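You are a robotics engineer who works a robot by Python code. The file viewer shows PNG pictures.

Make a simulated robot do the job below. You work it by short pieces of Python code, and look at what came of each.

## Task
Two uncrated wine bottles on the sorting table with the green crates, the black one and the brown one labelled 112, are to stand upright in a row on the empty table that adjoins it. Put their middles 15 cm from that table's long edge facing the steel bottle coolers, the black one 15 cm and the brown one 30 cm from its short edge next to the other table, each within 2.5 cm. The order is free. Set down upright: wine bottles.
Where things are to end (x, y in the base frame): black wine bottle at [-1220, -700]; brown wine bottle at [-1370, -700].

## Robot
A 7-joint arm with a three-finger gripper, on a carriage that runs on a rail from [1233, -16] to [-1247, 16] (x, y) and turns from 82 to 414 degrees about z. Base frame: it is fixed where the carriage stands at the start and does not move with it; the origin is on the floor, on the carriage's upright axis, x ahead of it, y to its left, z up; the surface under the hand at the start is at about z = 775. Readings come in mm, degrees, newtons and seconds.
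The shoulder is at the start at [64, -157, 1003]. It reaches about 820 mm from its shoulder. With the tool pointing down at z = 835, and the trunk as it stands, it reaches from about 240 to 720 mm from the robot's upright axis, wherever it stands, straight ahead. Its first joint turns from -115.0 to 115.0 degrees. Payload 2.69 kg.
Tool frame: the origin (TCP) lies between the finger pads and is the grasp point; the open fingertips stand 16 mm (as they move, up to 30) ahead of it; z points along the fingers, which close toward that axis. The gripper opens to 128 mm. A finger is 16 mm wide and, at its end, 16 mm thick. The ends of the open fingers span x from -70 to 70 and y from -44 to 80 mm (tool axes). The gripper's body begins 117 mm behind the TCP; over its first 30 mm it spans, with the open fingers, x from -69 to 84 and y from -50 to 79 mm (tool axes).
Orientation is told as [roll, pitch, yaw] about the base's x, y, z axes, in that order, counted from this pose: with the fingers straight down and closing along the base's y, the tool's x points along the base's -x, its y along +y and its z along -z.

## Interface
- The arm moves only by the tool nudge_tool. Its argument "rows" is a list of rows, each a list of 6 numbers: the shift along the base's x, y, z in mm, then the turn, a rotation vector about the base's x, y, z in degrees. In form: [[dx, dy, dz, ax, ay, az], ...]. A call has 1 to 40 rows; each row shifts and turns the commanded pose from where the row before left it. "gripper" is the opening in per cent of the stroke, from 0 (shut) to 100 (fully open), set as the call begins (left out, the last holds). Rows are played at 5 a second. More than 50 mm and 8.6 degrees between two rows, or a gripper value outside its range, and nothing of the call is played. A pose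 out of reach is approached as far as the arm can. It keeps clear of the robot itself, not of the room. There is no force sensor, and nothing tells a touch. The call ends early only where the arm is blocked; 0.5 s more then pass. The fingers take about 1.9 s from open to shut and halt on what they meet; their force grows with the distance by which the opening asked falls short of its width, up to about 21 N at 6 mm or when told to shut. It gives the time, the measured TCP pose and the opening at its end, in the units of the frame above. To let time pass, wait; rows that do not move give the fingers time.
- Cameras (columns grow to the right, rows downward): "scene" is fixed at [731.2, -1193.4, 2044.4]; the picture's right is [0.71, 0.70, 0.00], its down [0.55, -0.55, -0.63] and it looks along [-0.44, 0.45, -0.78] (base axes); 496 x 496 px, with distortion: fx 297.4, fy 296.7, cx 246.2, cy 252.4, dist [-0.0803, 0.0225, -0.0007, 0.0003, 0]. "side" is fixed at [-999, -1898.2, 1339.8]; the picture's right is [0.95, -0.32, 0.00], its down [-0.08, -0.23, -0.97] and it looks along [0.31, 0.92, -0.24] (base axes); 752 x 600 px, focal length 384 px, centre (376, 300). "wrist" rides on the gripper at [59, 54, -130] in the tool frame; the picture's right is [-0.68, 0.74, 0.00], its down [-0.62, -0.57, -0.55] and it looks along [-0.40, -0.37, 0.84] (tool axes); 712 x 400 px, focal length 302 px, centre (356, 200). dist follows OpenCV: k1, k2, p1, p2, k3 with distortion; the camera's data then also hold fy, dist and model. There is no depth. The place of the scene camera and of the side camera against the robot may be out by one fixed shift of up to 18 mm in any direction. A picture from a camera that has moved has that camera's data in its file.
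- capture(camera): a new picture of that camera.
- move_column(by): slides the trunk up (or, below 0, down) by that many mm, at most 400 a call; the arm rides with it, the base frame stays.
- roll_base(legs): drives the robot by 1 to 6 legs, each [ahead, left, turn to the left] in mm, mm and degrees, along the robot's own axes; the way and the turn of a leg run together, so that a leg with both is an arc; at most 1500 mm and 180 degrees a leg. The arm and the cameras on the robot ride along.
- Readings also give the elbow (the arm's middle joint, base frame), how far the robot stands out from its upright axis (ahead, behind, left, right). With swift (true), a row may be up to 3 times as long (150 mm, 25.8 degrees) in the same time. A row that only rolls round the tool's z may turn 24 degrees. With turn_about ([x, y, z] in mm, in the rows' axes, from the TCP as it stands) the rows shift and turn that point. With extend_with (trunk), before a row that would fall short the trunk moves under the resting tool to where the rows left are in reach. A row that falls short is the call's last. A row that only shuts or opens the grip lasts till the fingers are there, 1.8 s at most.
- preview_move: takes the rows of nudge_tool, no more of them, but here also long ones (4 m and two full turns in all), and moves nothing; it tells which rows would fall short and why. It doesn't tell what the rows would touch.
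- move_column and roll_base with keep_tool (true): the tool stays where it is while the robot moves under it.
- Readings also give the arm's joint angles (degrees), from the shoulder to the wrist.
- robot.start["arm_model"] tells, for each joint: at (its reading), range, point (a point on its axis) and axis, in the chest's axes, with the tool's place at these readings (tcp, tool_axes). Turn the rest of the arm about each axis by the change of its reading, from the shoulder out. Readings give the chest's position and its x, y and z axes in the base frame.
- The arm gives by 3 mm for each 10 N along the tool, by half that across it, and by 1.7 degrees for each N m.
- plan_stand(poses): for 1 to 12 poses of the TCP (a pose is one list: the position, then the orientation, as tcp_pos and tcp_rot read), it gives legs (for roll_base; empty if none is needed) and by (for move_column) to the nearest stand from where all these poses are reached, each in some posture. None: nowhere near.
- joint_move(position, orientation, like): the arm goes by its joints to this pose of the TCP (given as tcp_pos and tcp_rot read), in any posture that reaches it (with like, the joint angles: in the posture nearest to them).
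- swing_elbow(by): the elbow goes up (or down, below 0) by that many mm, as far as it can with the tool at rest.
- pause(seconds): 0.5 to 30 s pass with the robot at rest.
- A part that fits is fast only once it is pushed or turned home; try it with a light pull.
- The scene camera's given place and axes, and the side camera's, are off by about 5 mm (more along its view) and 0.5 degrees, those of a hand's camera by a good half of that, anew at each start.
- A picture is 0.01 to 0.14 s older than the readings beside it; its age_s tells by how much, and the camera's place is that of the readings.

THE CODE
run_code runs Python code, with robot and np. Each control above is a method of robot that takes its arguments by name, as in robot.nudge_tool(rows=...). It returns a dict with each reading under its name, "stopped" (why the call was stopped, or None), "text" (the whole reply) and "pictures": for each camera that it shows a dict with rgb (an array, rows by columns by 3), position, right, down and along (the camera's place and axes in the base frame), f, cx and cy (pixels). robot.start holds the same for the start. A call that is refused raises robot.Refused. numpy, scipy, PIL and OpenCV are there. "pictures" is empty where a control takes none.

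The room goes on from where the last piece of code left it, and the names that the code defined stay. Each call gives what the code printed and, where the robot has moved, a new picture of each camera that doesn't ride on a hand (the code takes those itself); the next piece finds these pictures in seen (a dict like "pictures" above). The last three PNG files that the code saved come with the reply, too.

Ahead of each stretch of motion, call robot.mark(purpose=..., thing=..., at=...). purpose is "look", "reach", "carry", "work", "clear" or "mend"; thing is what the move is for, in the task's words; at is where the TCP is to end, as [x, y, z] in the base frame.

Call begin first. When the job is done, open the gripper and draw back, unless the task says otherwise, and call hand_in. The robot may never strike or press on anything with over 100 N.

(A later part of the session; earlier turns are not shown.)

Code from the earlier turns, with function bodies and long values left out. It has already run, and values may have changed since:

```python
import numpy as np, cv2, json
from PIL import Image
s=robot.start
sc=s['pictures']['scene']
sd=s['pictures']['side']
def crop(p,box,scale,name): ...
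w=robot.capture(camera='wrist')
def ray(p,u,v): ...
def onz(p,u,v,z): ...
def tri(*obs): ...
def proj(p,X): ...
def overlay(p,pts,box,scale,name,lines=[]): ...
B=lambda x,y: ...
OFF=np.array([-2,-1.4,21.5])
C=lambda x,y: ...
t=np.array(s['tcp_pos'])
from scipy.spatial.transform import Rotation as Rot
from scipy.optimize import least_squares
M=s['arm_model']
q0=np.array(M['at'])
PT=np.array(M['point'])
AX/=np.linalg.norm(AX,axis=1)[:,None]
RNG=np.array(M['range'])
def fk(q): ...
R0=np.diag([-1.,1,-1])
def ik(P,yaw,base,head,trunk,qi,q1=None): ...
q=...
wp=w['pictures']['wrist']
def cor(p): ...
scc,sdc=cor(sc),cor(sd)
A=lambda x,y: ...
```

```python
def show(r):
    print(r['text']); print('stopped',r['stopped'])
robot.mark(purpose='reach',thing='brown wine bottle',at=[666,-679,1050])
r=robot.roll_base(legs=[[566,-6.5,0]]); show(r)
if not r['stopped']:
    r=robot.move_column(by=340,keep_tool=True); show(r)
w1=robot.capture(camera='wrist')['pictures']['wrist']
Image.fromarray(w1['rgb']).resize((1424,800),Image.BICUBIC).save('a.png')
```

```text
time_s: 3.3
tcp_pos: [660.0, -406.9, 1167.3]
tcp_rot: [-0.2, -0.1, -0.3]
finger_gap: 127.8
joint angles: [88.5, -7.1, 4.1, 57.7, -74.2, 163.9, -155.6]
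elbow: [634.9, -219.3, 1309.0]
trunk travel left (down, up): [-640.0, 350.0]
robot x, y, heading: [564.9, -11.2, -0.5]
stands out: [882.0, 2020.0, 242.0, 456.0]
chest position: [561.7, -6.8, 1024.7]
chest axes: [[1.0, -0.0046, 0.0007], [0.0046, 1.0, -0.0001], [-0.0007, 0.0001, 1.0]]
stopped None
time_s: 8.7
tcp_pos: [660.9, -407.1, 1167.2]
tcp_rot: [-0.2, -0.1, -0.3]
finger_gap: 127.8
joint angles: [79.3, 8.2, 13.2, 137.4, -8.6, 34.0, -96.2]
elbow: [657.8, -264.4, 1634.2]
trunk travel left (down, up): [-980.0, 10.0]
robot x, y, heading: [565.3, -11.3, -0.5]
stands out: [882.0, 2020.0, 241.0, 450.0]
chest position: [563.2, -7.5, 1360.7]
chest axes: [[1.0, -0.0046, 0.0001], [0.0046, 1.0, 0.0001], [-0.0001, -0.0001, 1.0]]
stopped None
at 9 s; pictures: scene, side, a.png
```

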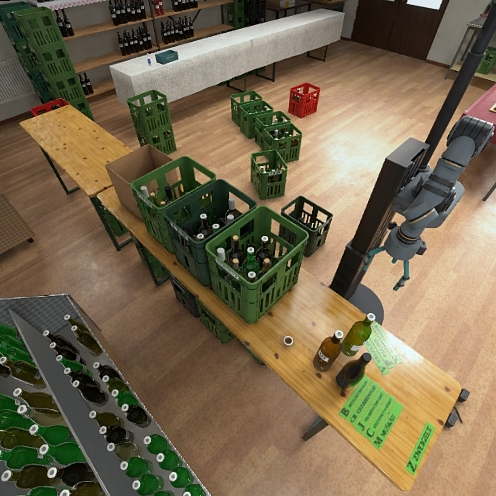

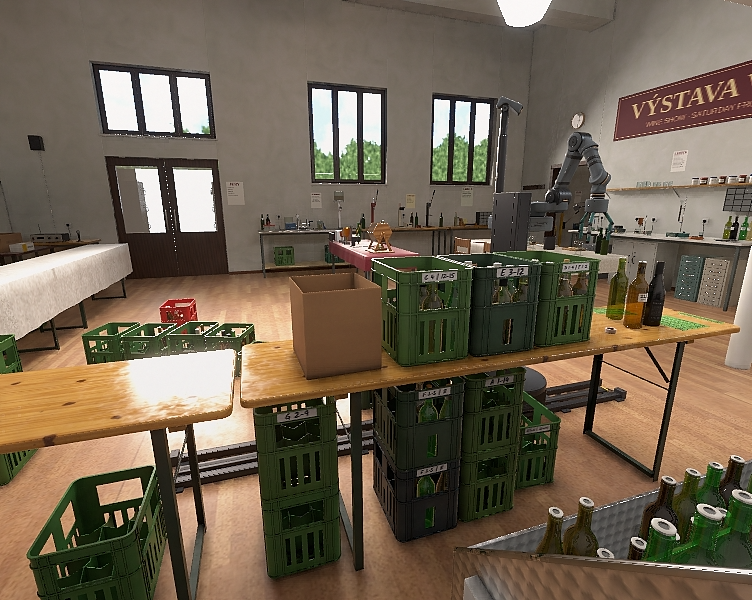

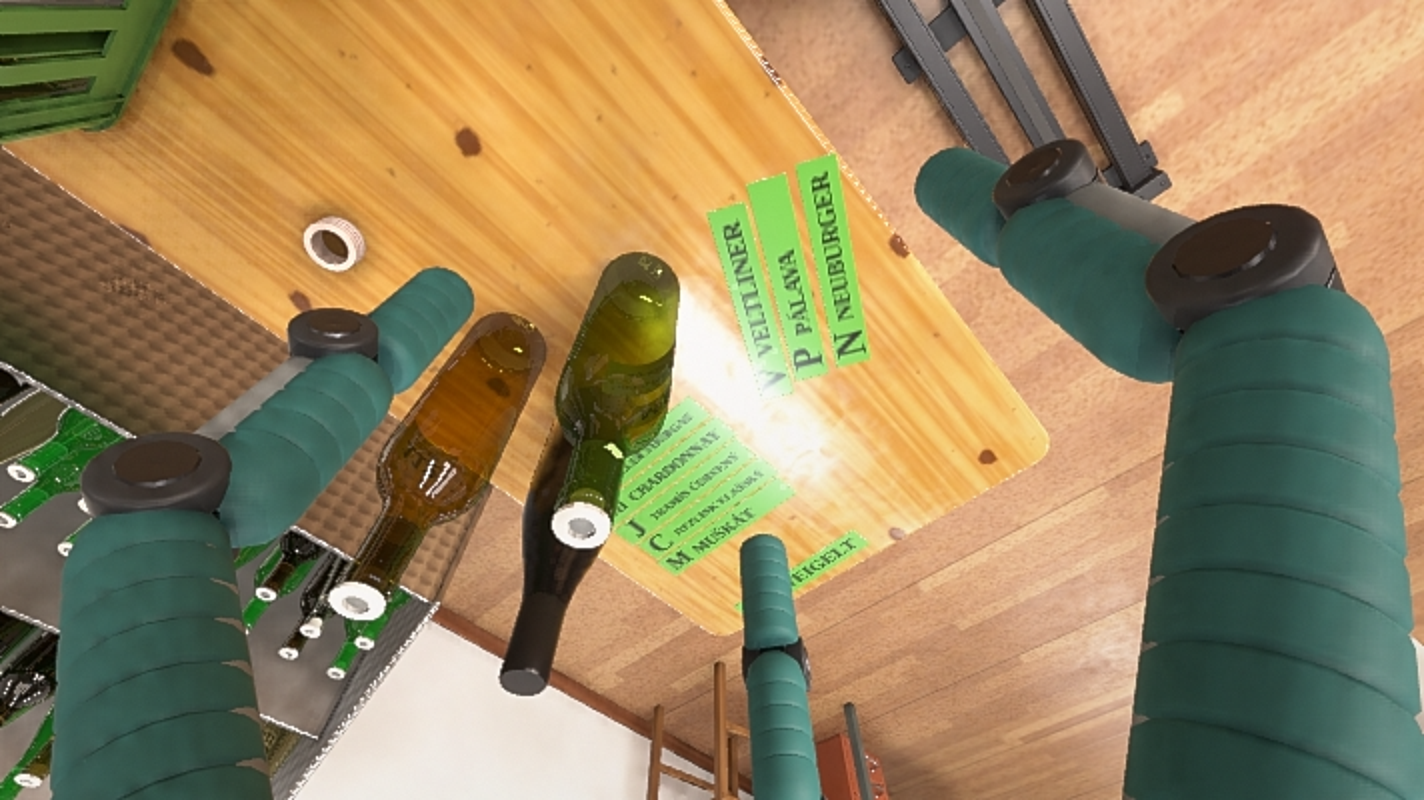

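```python
A=lambda x,y:(270+x/6-.5,290+y/6-.5)
B=lambda x,y:(580+x/7-.5,230+y/7-.5)
W=lambda x,y:(x/2-.5,y/2-.5)
obs={'brown':[(scc,*A(414,265)),(sdc,*B(440,222)),(w1,*W(358,601))],
'black':[(scc,*A(581,402)),(sdc,*B(567,222)),(w1,*W(524,681))],
'green':[(scc,*A(606,161)),(sdc,*B(301,197)),(w1,*W(581,525))],
'knot':[(scc,*A(262,203)),(w1,*W(468,142))],
'knot2':[(scc,*A(4,146)),(w1,*W(192,56))],}
for k,o in obs.items(): print(k,tri(*o))
def rpy(r): return Rot.from_euler('xyz',r['tcp_rot'],degrees=True)
def path_rows(cur,pts,yaw=0,step=45,rot=True,ease=True):
    P=np.vstack([cur['tcp_pos']]+[np.array(p,float) for p in pts])
    d=np.r_[0,np.cumsum(np.linalg.norm(np.diff(P,axis=0),axis=1))];L=d[-1]
    n=max(2,int(np.ceil(L/step))+(2 if ease else 0))
    wv=np.ones(n)
    if ease and n>=4: wv[0]=wv[-1]=.35;wv[1]=wv[-2]=.75
    sc_=np.r_[0,np.cumsum(wv)]/wv.sum()
    Q=np.stack([np.interp(sc_*L,d,P[:,i]) for i in range(3)],1)
    rv=(Rot.from_euler('z',yaw,degrees=True)*rpy(cur).inv()).as_rotvec(degrees=True) if rot else np.zeros(3)
    return [list(map(float,np.r_[Q[i+1]-Q[i],rv*(sc_[i+1]-sc_[i])].round(2))) for i in range(n)]
cur=r
for y in (-640,-655,-665):
    rows=path_rows(cur,[[666,y,1160]]); print(y,robot.preview_move(rows=rows)['text'])
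```

```text
brown (array([ 667.6, -680.1, 1080.1]), [1.8, 3.6, 3.2])
black (array([ 779.2, -680.9, 1075.6]), [1.8, 3.3, 3.4])
green (array([ 713.5, -546.6, 1078.5]), [0.6, 4.0, 4.1])
knot (array([ 535.6, -559. ,  781.4]), [0.7, 0.7])
knot2 (array([ 362.3, -659.2,  780.9]), [0.8, 0.8])
-640 every row is in reach
-655 every row is in reach
-665 every row is in reach
at 9 s; pictures: scene, side
```

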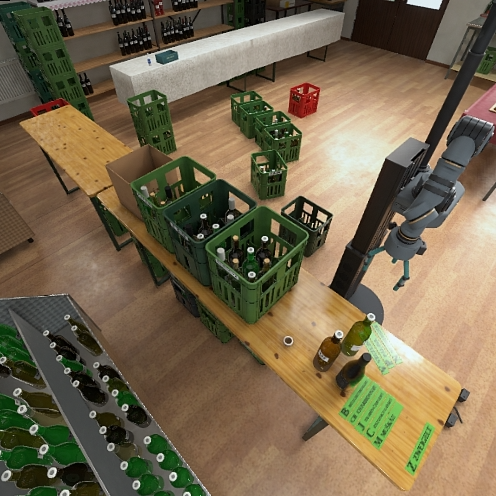

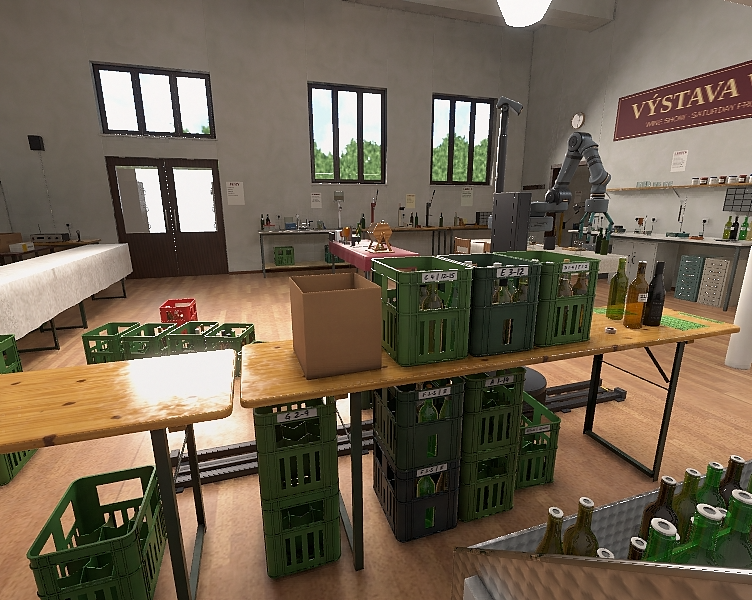

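```python
rows=path_rows(cur,[[667,-652,1160]])
r=robot.nudge_tool(rows=rows,gripper=75); show(r)
w2=robot.capture(camera='wrist')['pictures']['wrist']
if not r['stopped']:
    r=robot.roll_base(legs=[[0,0,-90]],keep_tool=True); show(r)
cur=r
w3=robot.capture(camera='wrist')['pictures']['wrist']
Image.fromarray(w3['rgb']).resize((1424,800),Image.BICUBIC).save('a.png')
```

```text
time_s: 10.9
tcp_pos: [668.5, -649.0, 1159.8]
tcp_rot: [0.0, 0.2, 0.2]
finger_gap: 95.9
joint angles: [84.2, 1.8, 56.0, 55.5, -23.4, 81.3, -109.6]
elbow: [654.2, -420.2, 1490.8]
joints allow a turn about the tool's z of: [300.0, -60.0]
trunk travel left (down, up): [-980.0, 10.0]
robot x, y, heading: [565.3, -11.3, -0.5]
stands out: [882.0, 2020.0, 242.0, 694.0]
chest position: [563.3, -7.0, 1360.6]
chest axes: [[1.0, -0.0046, 0.0], [0.0046, 1.0, -0.0003], [0.0, 0.0003, 1.0]]
stopped None
time_s: 24.0
tcp_pos: [665.5, -651.9, 1159.9]
tcp_rot: [0.1, 0.5, -0.7]
finger_gap: 95.9
joint angles: [18.7, -39.1, 50.2, 68.3, -20.5, 72.6, -89.6]
elbow: [593.1, -443.1, 1520.2]
trunk travel left (down, up): [-981.0, 9.0]
robot x, y, heading: [563.7, -6.6, -90.5]
stands out: [694.0, 218.0, 882.0, 2019.0]
chest position: [562.0, -7.2, 1365.0]
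chest axes: [[-0.0094, -1.0, 0.0], [1.0, -0.0094, -0.0001], [0.0001, 0.0, 1.0]]
stopped None
at 24 s; pictures: scene, side, a.png
```

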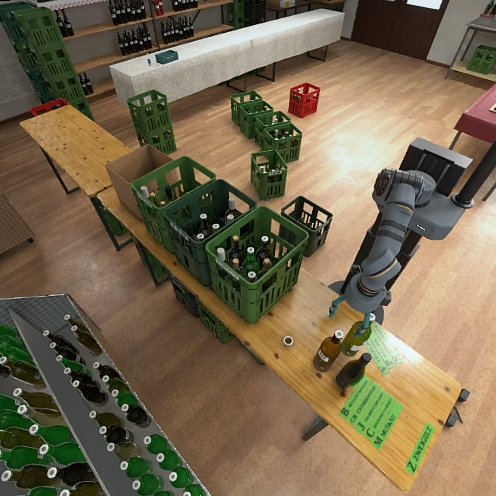

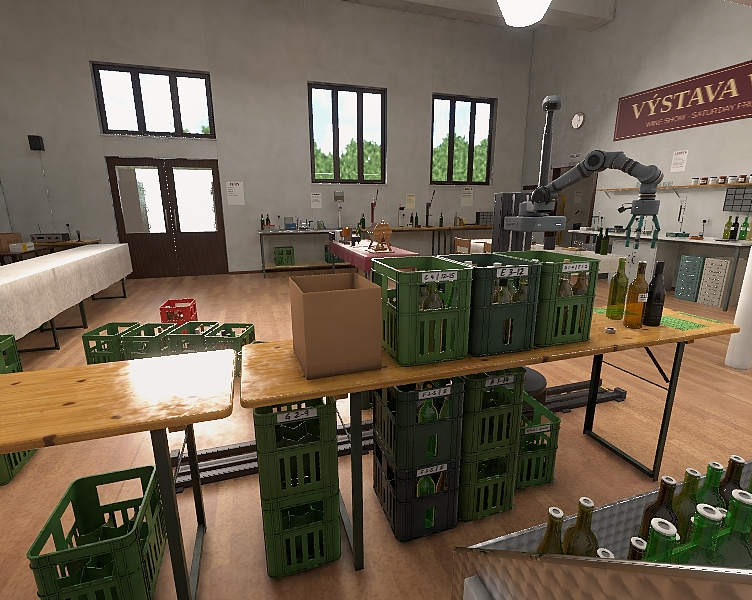

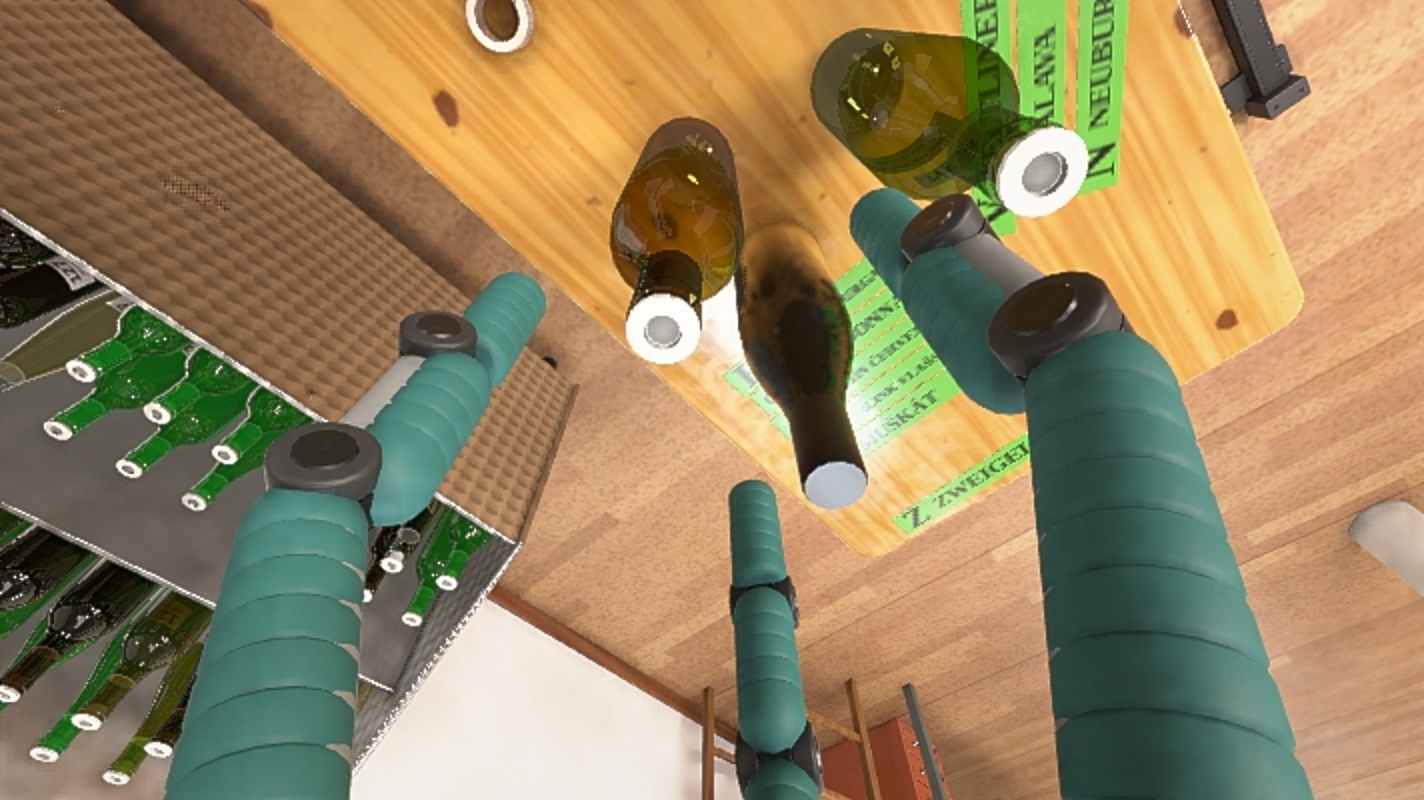

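```python
for k,a,b in [('brown',(358,601),(663,329)),('black',(524,681),(835,485)),('green',(581,525),(1042,172)),('tape',(332,245),(498,15))]:
    print(k,tri((w1,*W(*a)),(w3,*W(*b))), [onz(w3,*W(*b),z).round(1) for z in (1070,1080)])
print('knot', tri((w1,*W(301,300)),(w3,*W(446,107))), tri((w1,*W(987,457)),(w3,*W(1227,320))))
print(tri(*obs['brown'],(w3,*W(663,329))),tri(*obs['black'],(w3,*W(835,485))))
print({a:b for a,b in w3.items() if a!='rgb'})
crop(w3,(280,40,460,270),4.5,'a.png')
crop(w1,(150,110,360,360),4.5,'b.png')
Image.fromarray(w2['rgb']).resize((1424,800),Image.BICUBIC).save('c.png')
```

```text
brown (array([ 670. , -683.1, 1080.9]), [0.1, 0.1]) [array([ 673. , -687.5, 1070. ]), array([ 670.1, -683.4, 1080. ])]
black (array([ 782.4, -684.2, 1076.2]), [0.3, 0.3]) [array([ 787. , -686.6, 1070. ]), array([ 778.9, -682.6, 1080. ])]
green (array([ 716.4, -549.5, 1080. ]), [0.2, 0.2]) [array([ 721.3, -547.2, 1070. ]), array([ 716.1, -549.5, 1080. ])]
tape (array([ 506.4, -710.2,  791.3]), [0.5, 0.5]) [array([ 563.5, -647.8, 1070. ]), array([ 565.5, -645.6, 1080. ])]
knot (array([ 510.1, -793.7,  772.9]), [1.3, 1.3]) (array([1111.6, -415.6,  777.9]), [0.3, 0.3])
(array([ 668.1, -681. , 1080.6]), [1.3, 4.8, 2.2, 2.5]) (array([ 779.5, -681.8, 1076.3]), [1.5, 4.5, 2.5, 2.5])
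{'position': array([ 608.2, -598.4, 1290.7]), 'right': array([ 0.6844,  0.7292, -0.0016]), 'down': array([ 0.6126, -0.5739,  0.5435]), 'along': array([ 0.3954, -0.3729, -0.8394]), 'f': 301.6, 'cx': 356.0, 'cy': 200.0, 'age_s': 0.032}
at 24 s; pictures: a.png, b.png, c.png
```

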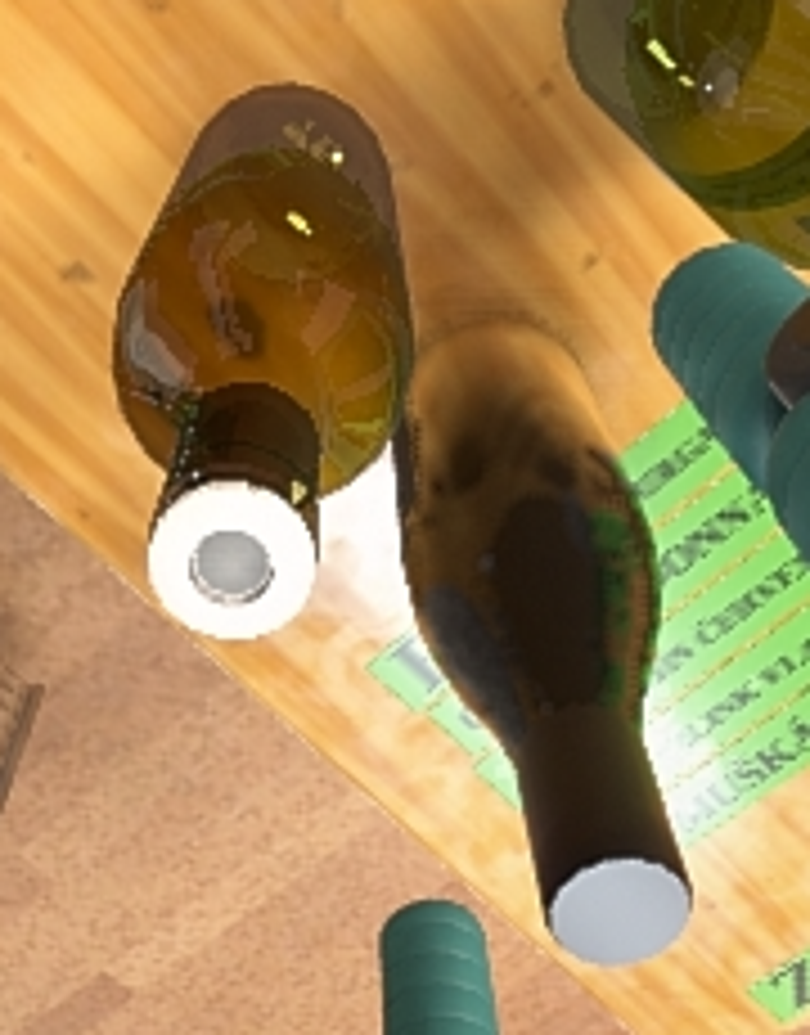

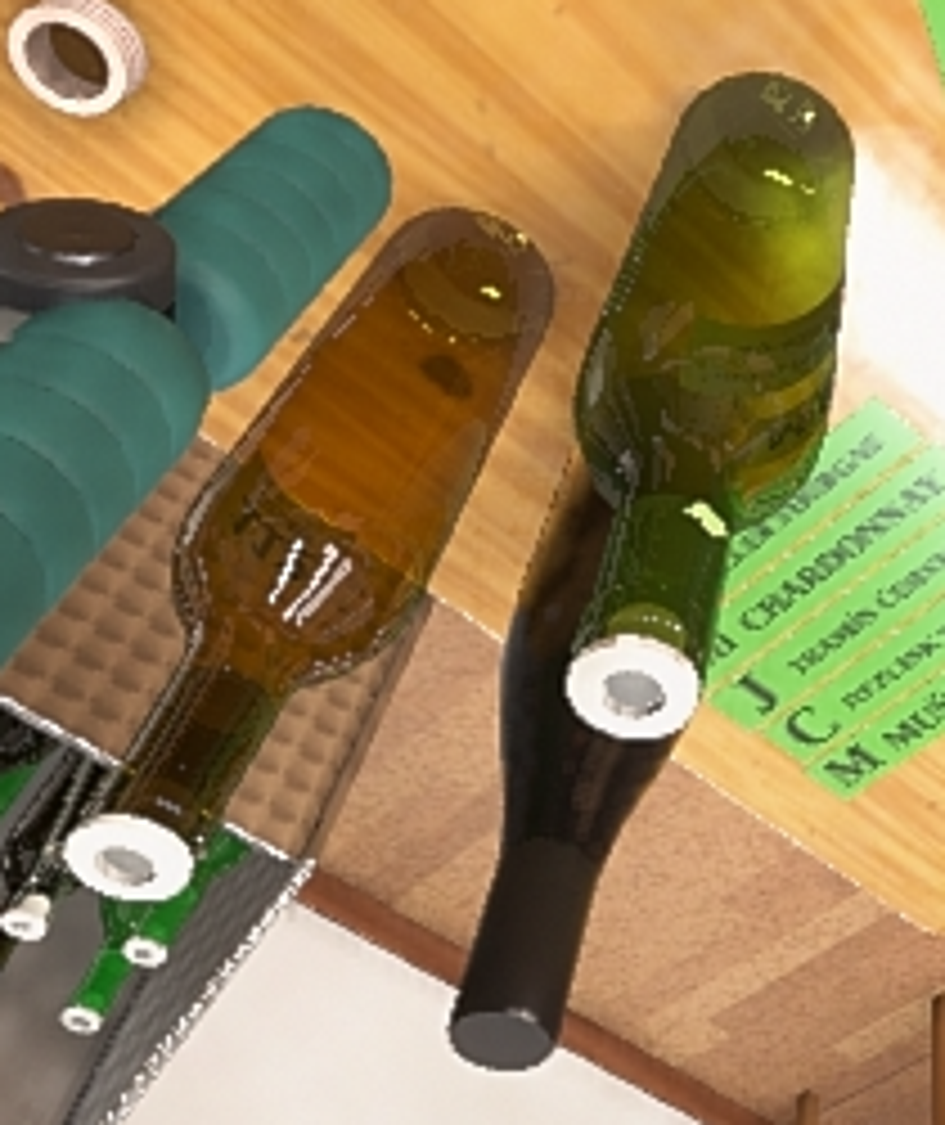

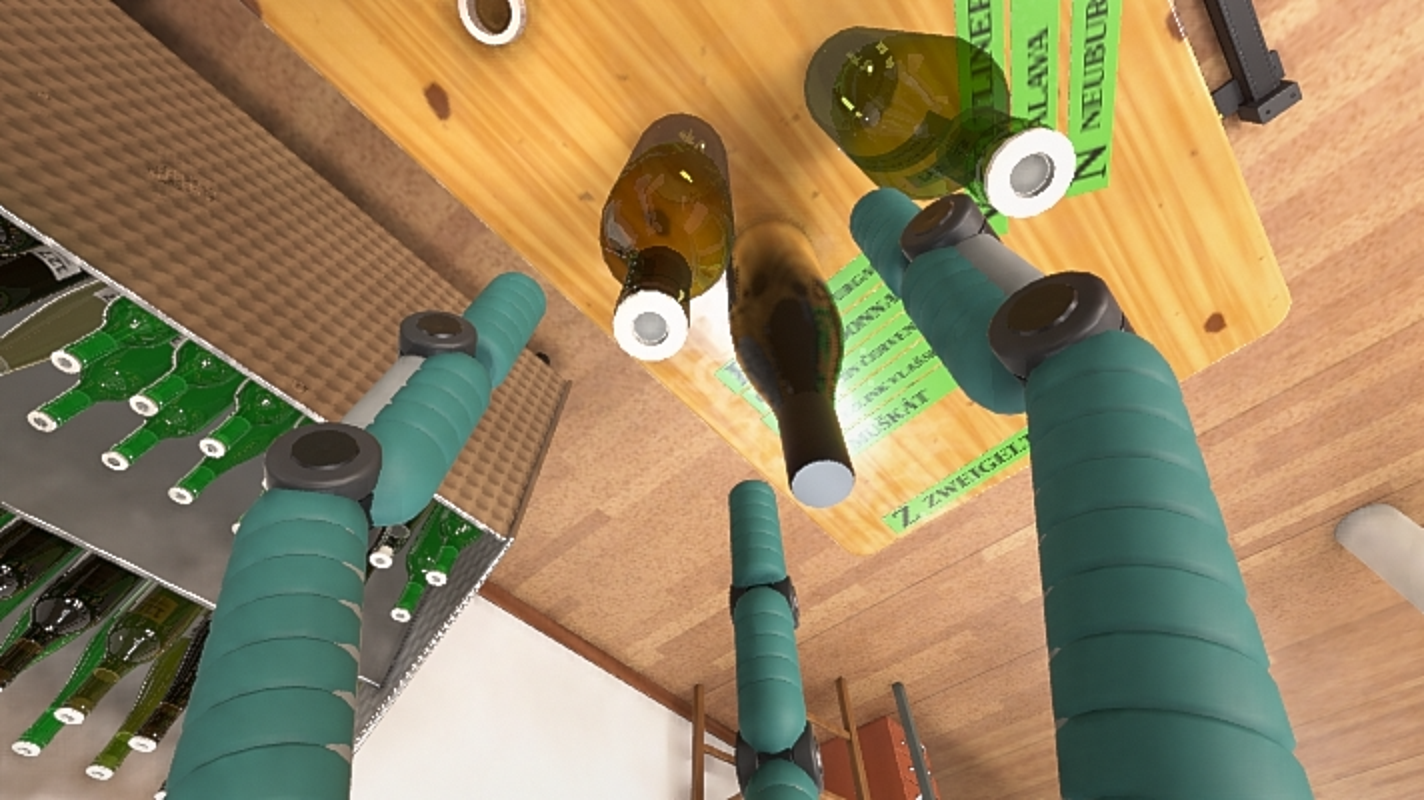

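```python
def toolpts(r,pts):
    R=rpy(r).as_matrix()@R0
    return np.array(r['tcp_pos'])+np.array(pts,float)@R.T
def circ(c,rad,n=40):
    a=np.linspace(0,2*np.pi,n); return np.stack([c[0]+rad*np.cos(a),c[1]+rad*np.sin(a),np.full(n,c[2])],1)
rr=56
L=[toolpts(cur,[[rr*np.cos(np.radians(a)),rr*np.sin(np.radians(a)),z] for z in (-10,0,10,16,24)]) for a in (90,210,330)]
bx,by=669.5,-682.5
L2=[circ([bx,by,z],rad) for z,rad in [(1081,14.5),(1010,14.5),(965,37.5),(776,37.5)]]
overlay(w3,np.vstack(L),(200,40,520,330),3.5,'a.png',L+L2)
overlay(w1,np.vstack(L),(150,110,360,360),4.5,'b.png',L2+[circ([782,-684,z],rad) for z,rad in [(1076,14.5),(1020,15),(990,22),(920,40),(776,40)]])
rows=path_rows(cur,[[668.5,-677,1135],[bx,by,1115],[bx,by,1048]],step=25)
print(rows)
print(robot.preview_move(rows=rows)['text'])
c2={'tcp_pos':[bx,by,1048],'tcp_rot':[0,0,0]}
rows2=path_rows(c2,[[bx,by,1200],[655,-665,1290],[620,-610,1380],[570,-545,1450]])
print(len(rows2),robot.preview_move(rows=rows+rows2)['text'])
```

```text
[[0.7, -5.87, -5.82, -0.01, -0.03, 0.05], [1.5, -12.57, -12.47, -0.01, -0.07, 0.1], [1.48, -10.44, -20.37, -0.02, -0.1, 0.13], [0.31, -1.72, -23.46, -0.02, -0.1, 0.13], [0.0, 0.0, -23.7, -0.02, -0.1, 0.13], [0.0, 0.0, -17.78, -0.01, -0.07, 0.1], [0.0, 0.0, -8.3, -0.01, -0.03, 0.05]]
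every row is in reach
13 every row is in reach
at 24 s; pictures: scene, side, a.png, b.png
```

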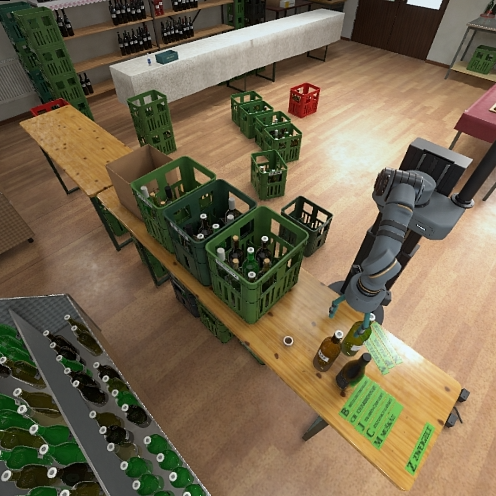

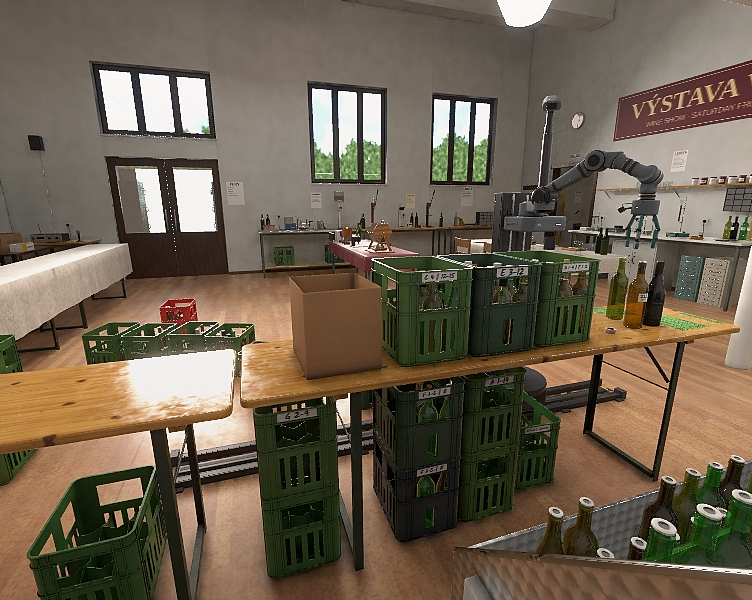

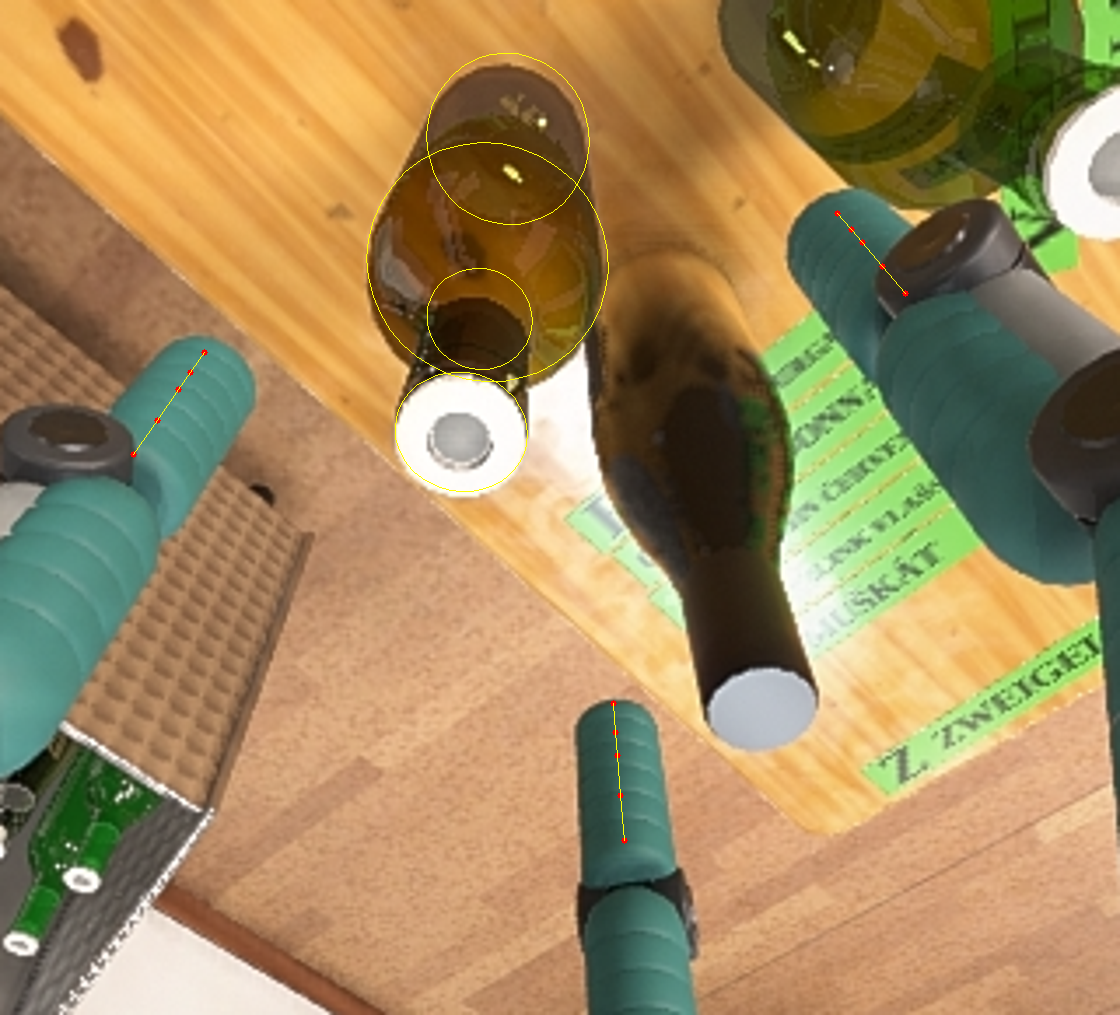

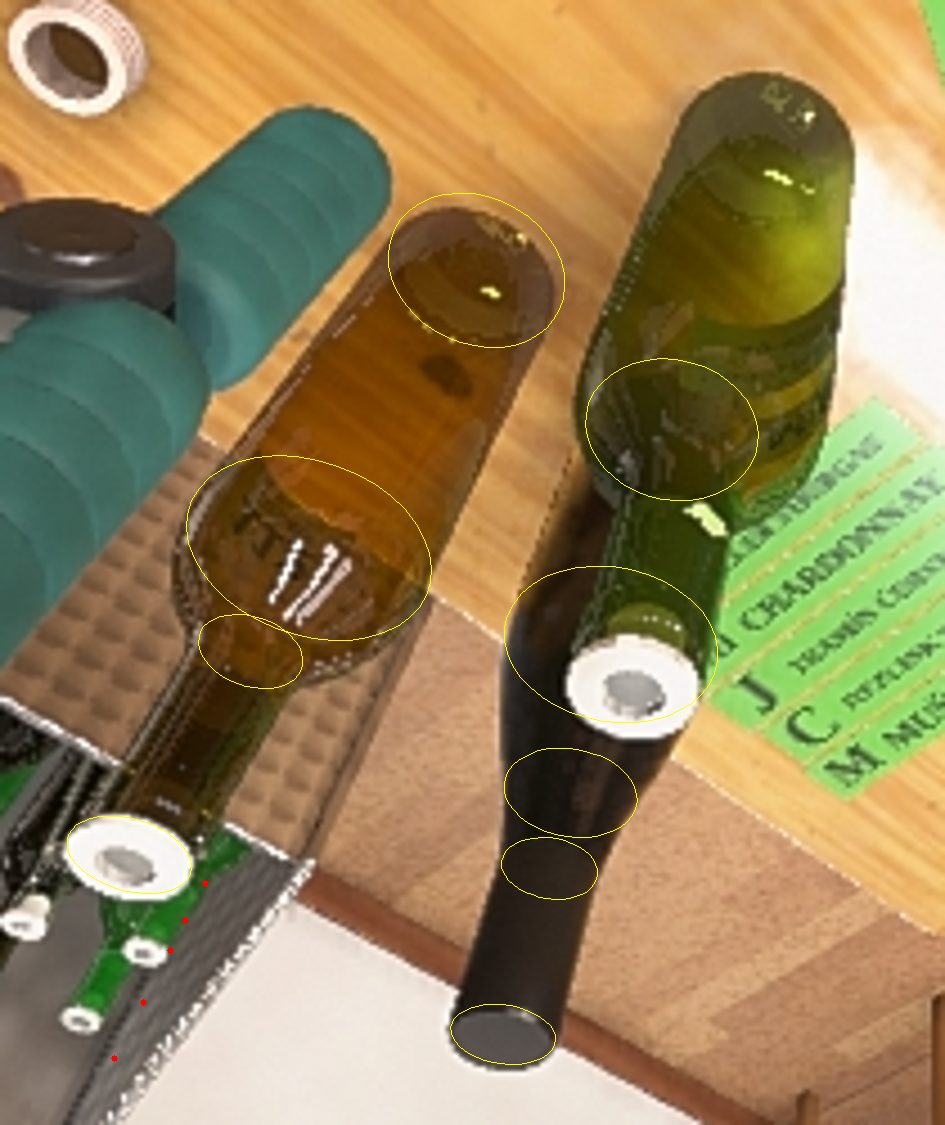

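```python
bx,by=669.8,-683
robot.mark(purpose='reach',thing='brown wine bottle',at=[bx,by,1052])
rows=path_rows(cur,[[669,-678,1138],[bx,by,1120],[bx,by,1052]],step=25)
r=robot.nudge_tool(rows=rows,gripper=50); show(r); cur=r
w4=robot.capture(camera='wrist')['pictures']['wrist']
tp=np.array(cur['tcp_pos'])
overlay(w4,[tp],(200,40,520,400),3,'a.png',[circ([tp[0],tp[1],z],14.7) for z in (1081,1052,1015)])
```

```text
time_s: 25.8
tcp_pos: [670.3, -684.4, 1051.8]
tcp_rot: [0.2, 0.1, -0.1]
finger_gap: 64.1
joint angles: [14.4, -32.7, 67.8, 58.0, -17.3, 63.7, -89.3]
elbow: [605.7, -484.4, 1442.5]
joints allow a turn about the tool's z of: [260.0, -80.0]
trunk travel left (down, up): [-981.0, 9.0]
robot x, y, heading: [563.7, -6.6, -90.5]
stands out: [727.0, 218.0, 882.0, 2019.0]
chest position: [561.7, -7.3, 1365.0]
chest axes: [[-0.0095, -1.0, -0.0001], [1.0, -0.0095, 0.0001], [-0.0001, -0.0001, 1.0]]
stopped None
at 26 s; pictures: scene, side, a.png
```

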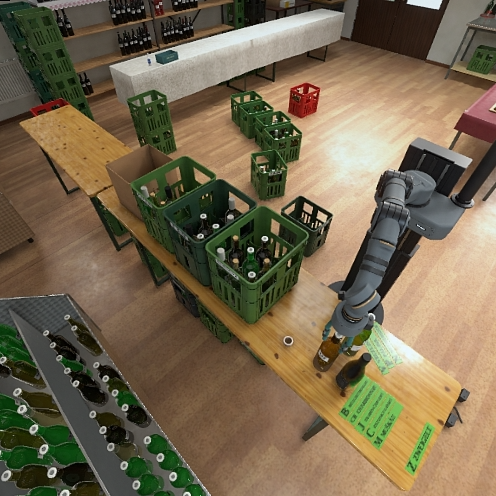

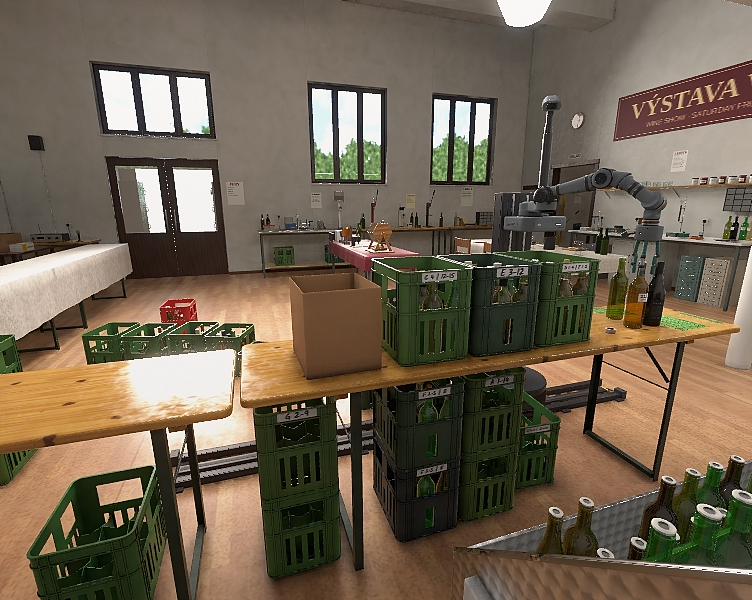

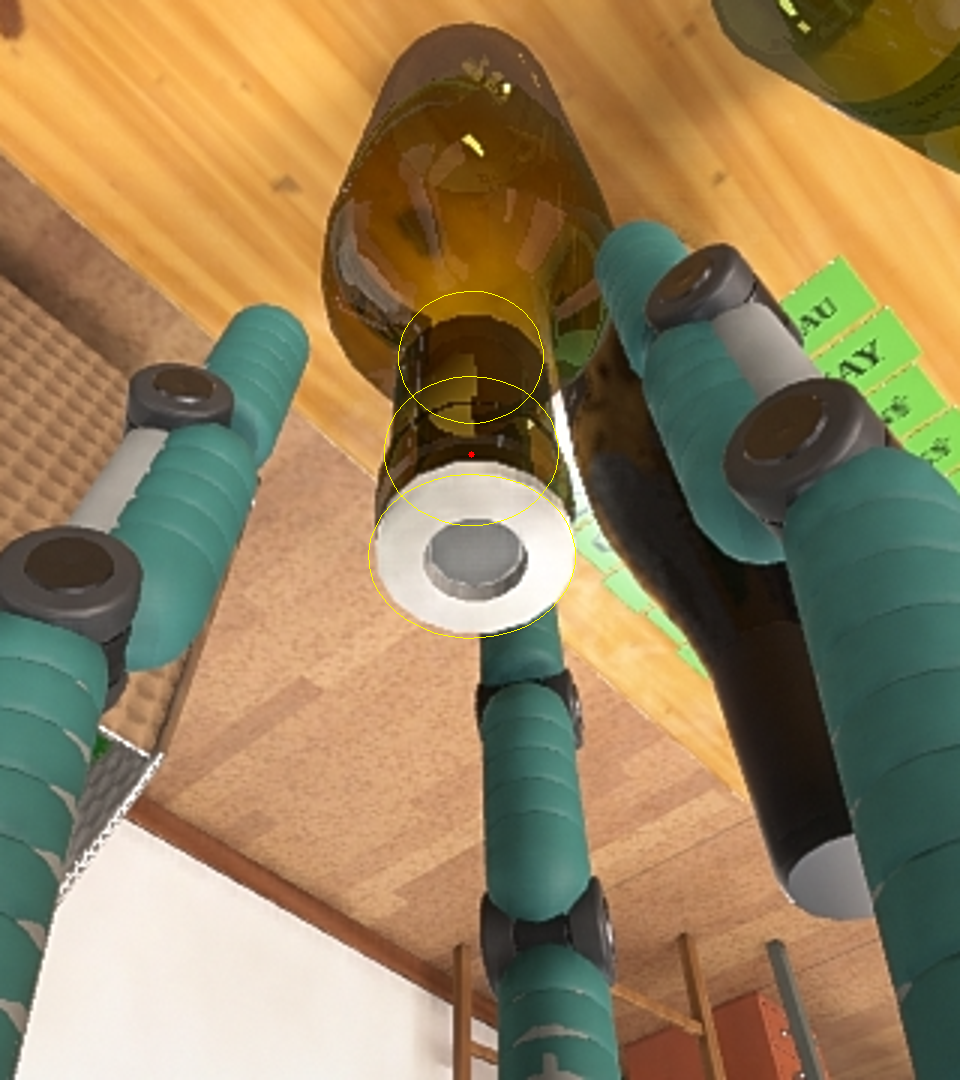

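```python
r=robot.nudge_tool(rows=[[0,0,0,0,0,0]],gripper=0); show(r); cur=r
w5=robot.capture(camera='wrist')['pictures']['wrist']
tp=np.array(cur['tcp_pos']); grasp_brown=tp.copy()
overlay(w5,[tp],(200,40,520,400),3,'a.png',[circ([tp[0],tp[1],z],14.7) for z in (1081,1052,1015)])
```

```text
time_s: 26.7
tcp_pos: [670.4, -682.9, 1053.3]
tcp_rot: [0.2, 0.1, -0.2]
finger_gap: 31.0
joint angles: [14.4, -32.8, 67.7, 58.1, -17.3, 63.6, -89.2]
elbow: [606.0, -484.0, 1439.6]
joints allow a turn about the tool's z of: [260.0, -80.0]
trunk travel left (down, up): [-981.0, 9.0]
robot x, y, heading: [563.7, -6.6, -90.5]
stands out: [727.0, 219.0, 882.0, 2019.0]
chest position: [561.9, -7.2, 1365.0]
chest axes: [[-0.0095, -1.0, 0.0], [1.0, -0.0095, 0.0], [0.0, 0.0, 1.0]]
stopped None
at 27 s; pictures: scene, side, a.png
```

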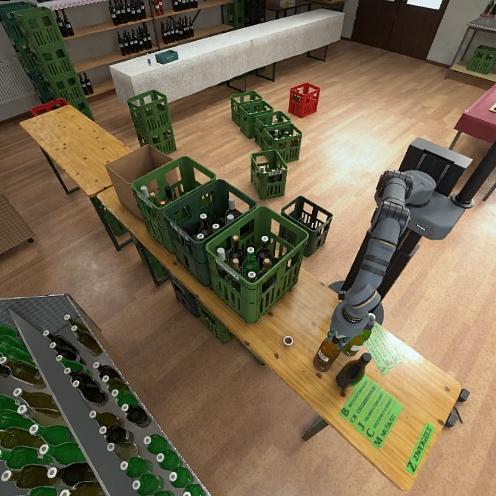

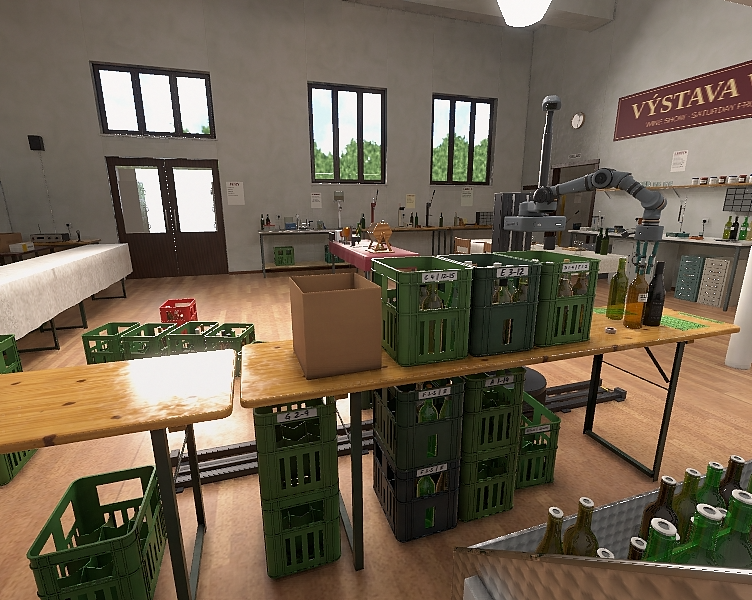

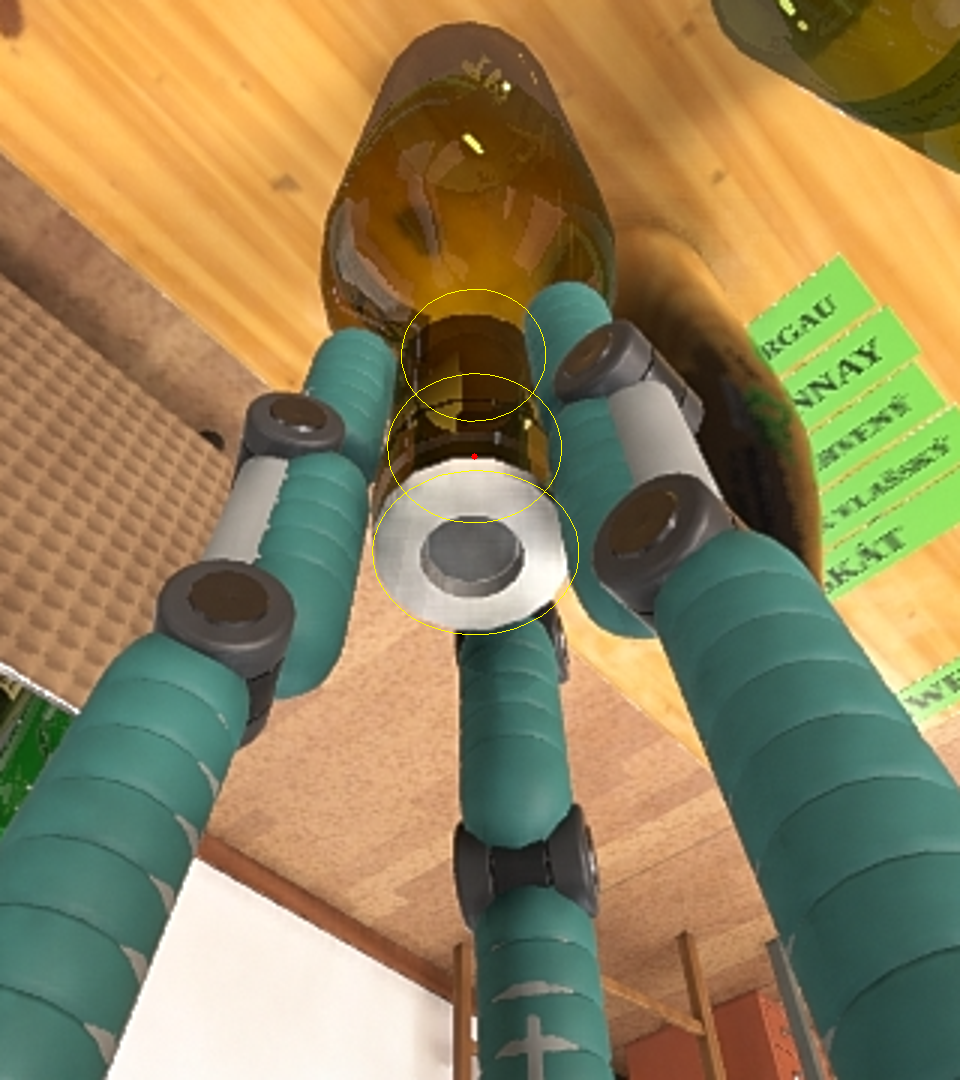

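```python
robot.mark(purpose='carry',thing='brown wine bottle',at=[-1370,-700,1052])
x0,y0,z0=cur['tcp_pos']
rows=path_rows(cur,[[x0,y0,1190],[657,-670,1280],[615,-620,1380],[550,-550,1455]],step=36,rot=False)
pv=robot.preview_move(rows=rows)['text'];print(pv)
if pv.startswith('every'):
    r=robot.nudge_tool(rows=rows); show(r); cur=r
    w6=robot.capture(camera='wrist')['pictures']['wrist']
    tp=np.array(cur['tcp_pos'])
    overlay(w6,[tp],(200,40,520,400),3,'a.png',[circ([tp[0],tp[1],tp[2]+z],rad) for z,rad in ((28,14.7),(-38,14.7),(-277,36))])
    s2=robot.capture(camera='side')['pictures']['side']
    overlay(cor(s2),[tp],(530,110,690,340),4.5,'b.png',[[tp,tp-[0,0,277]]])
```

```text
every row is in reach
time_s: 31.0
tcp_pos: [549.3, -550.4, 1453.9]
tcp_rot: [0.1, -0.4, -0.1]
finger_gap: 29.9
joint angles: [11.6, -15.4, 17.3, 54.0, -53.1, 139.6, -140.1]
elbow: [535.3, -339.0, 1627.2]
joints allow a turn about the tool's z of: [350.0, -30.0]
trunk travel left (down, up): [-981.0, 9.0]
robot x, y, heading: [563.7, -6.6, -90.5]
stands out: [602.0, 218.0, 882.0, 2019.0]
chest position: [560.8, -7.4, 1363.9]
chest axes: [[-0.0094, -1.0, -0.0008], [1.0, -0.0094, 0.0001], [-0.0001, -0.0008, 1.0]]
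stopped None
at 31 s; pictures: scene, side, a.png, b.png
```

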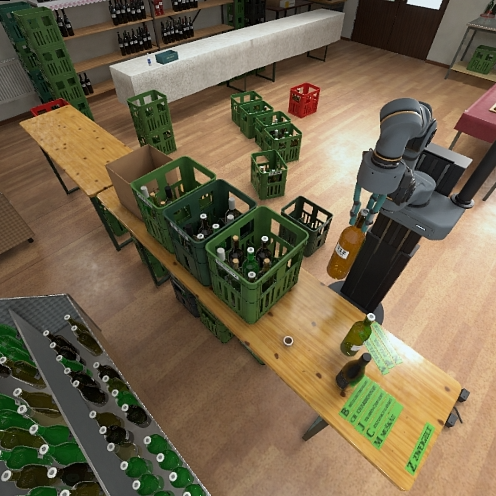

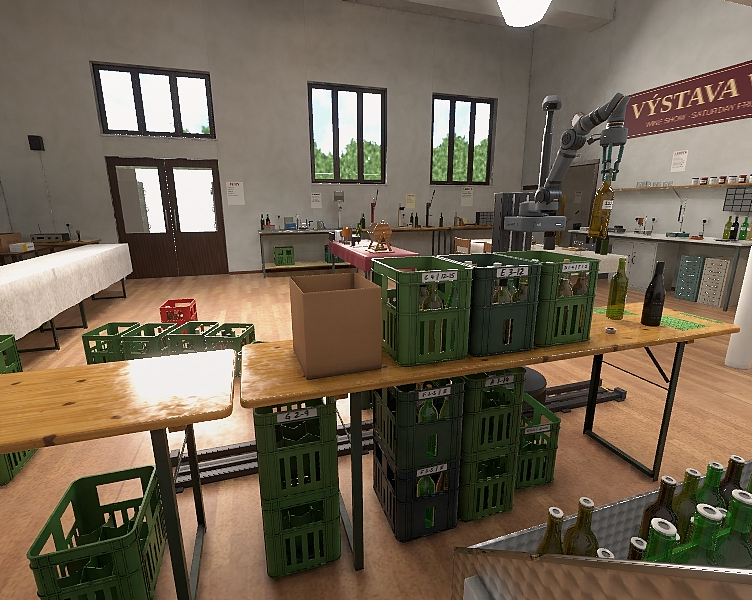

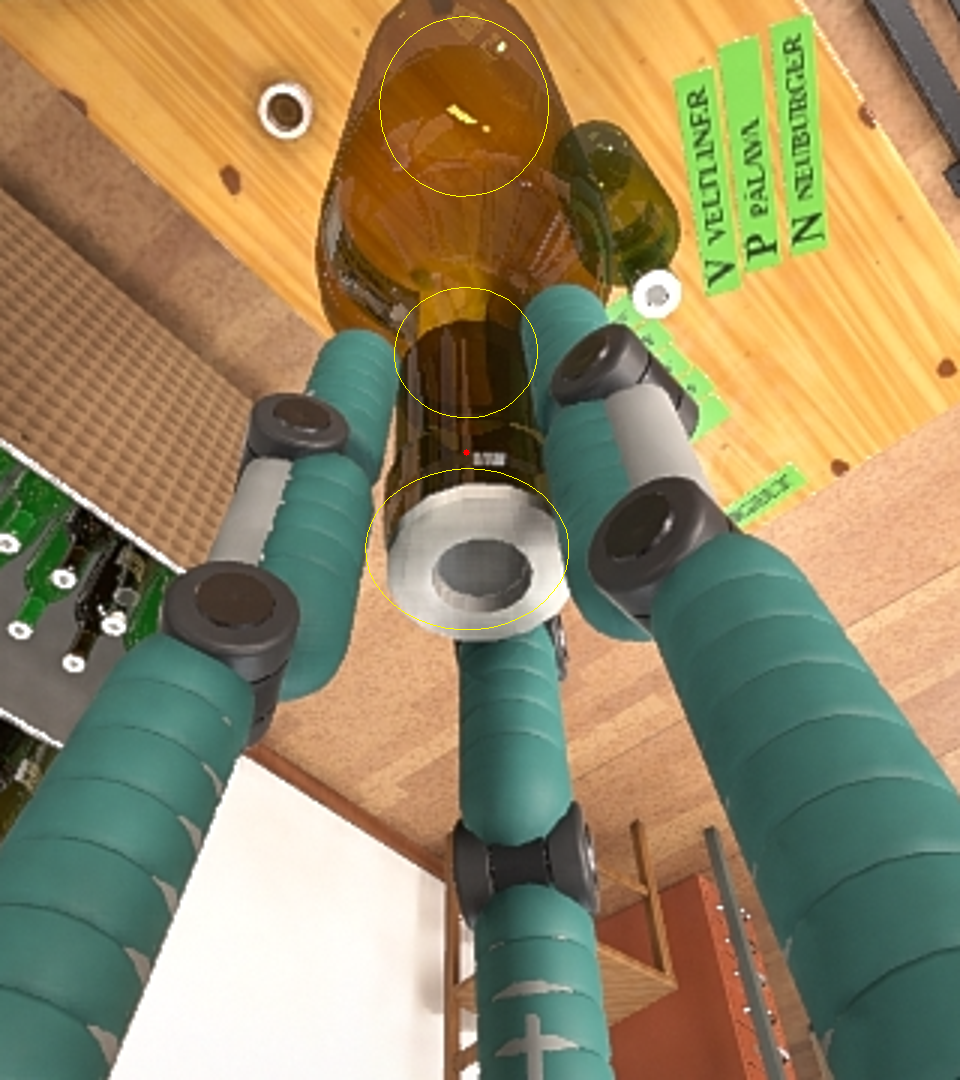

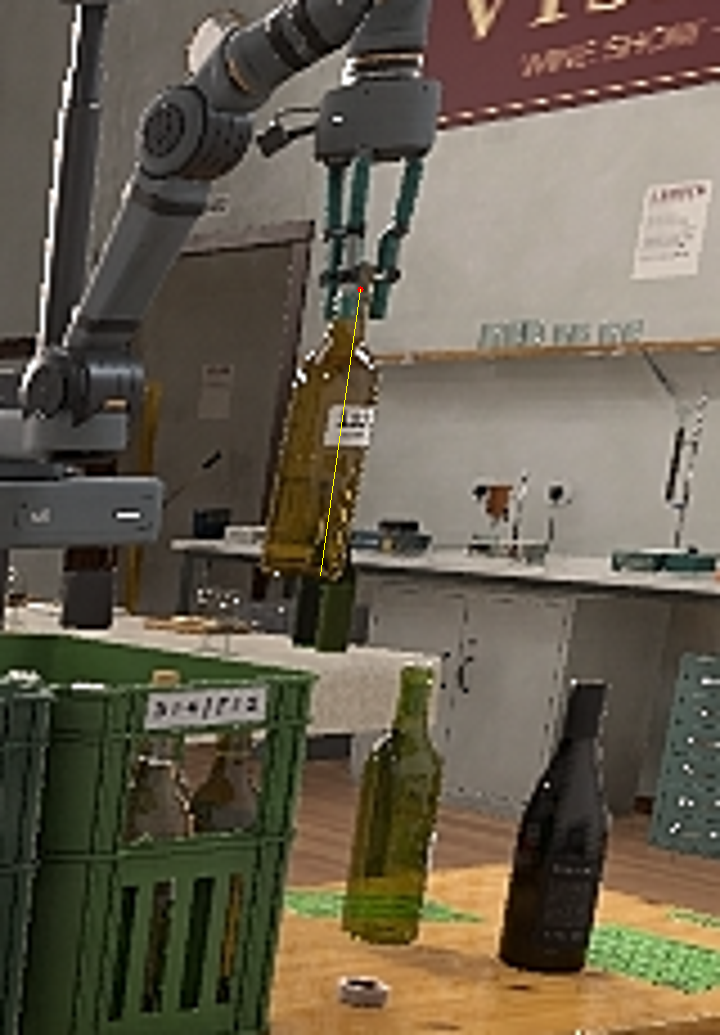

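```python
w7=robot.capture(camera='wrist')['pictures']['wrist']
s3=robot.capture(camera='side')['pictures']['side']
c3=robot.capture(camera='scene')['pictures']['scene']
print(np.abs(w7['rgb'].astype(int)-w6['rgb']).mean())
overlay(w7,[tp],(200,0,520,360),3,'a.png',[circ([tp[0],tp[1],tp[2]+z],rad) for z,rad in ((28,14.7),(-38,14.7),(-277,36))])
overlay(cor(s3),[tp],(570,140,650,250),9,'b.png',[[tp,tp-[0,0,277]],circ(tp-[0,0,277],37)])
overlay(cor(c3),[tp],(310,190,400,290),9,'c.png',[[tp,tp-[0,0,277]],circ(tp-[0,0,277],37)])
```

```text
6.827028323970038
at 31 s; pictures: a.png, b.png, c.png
```

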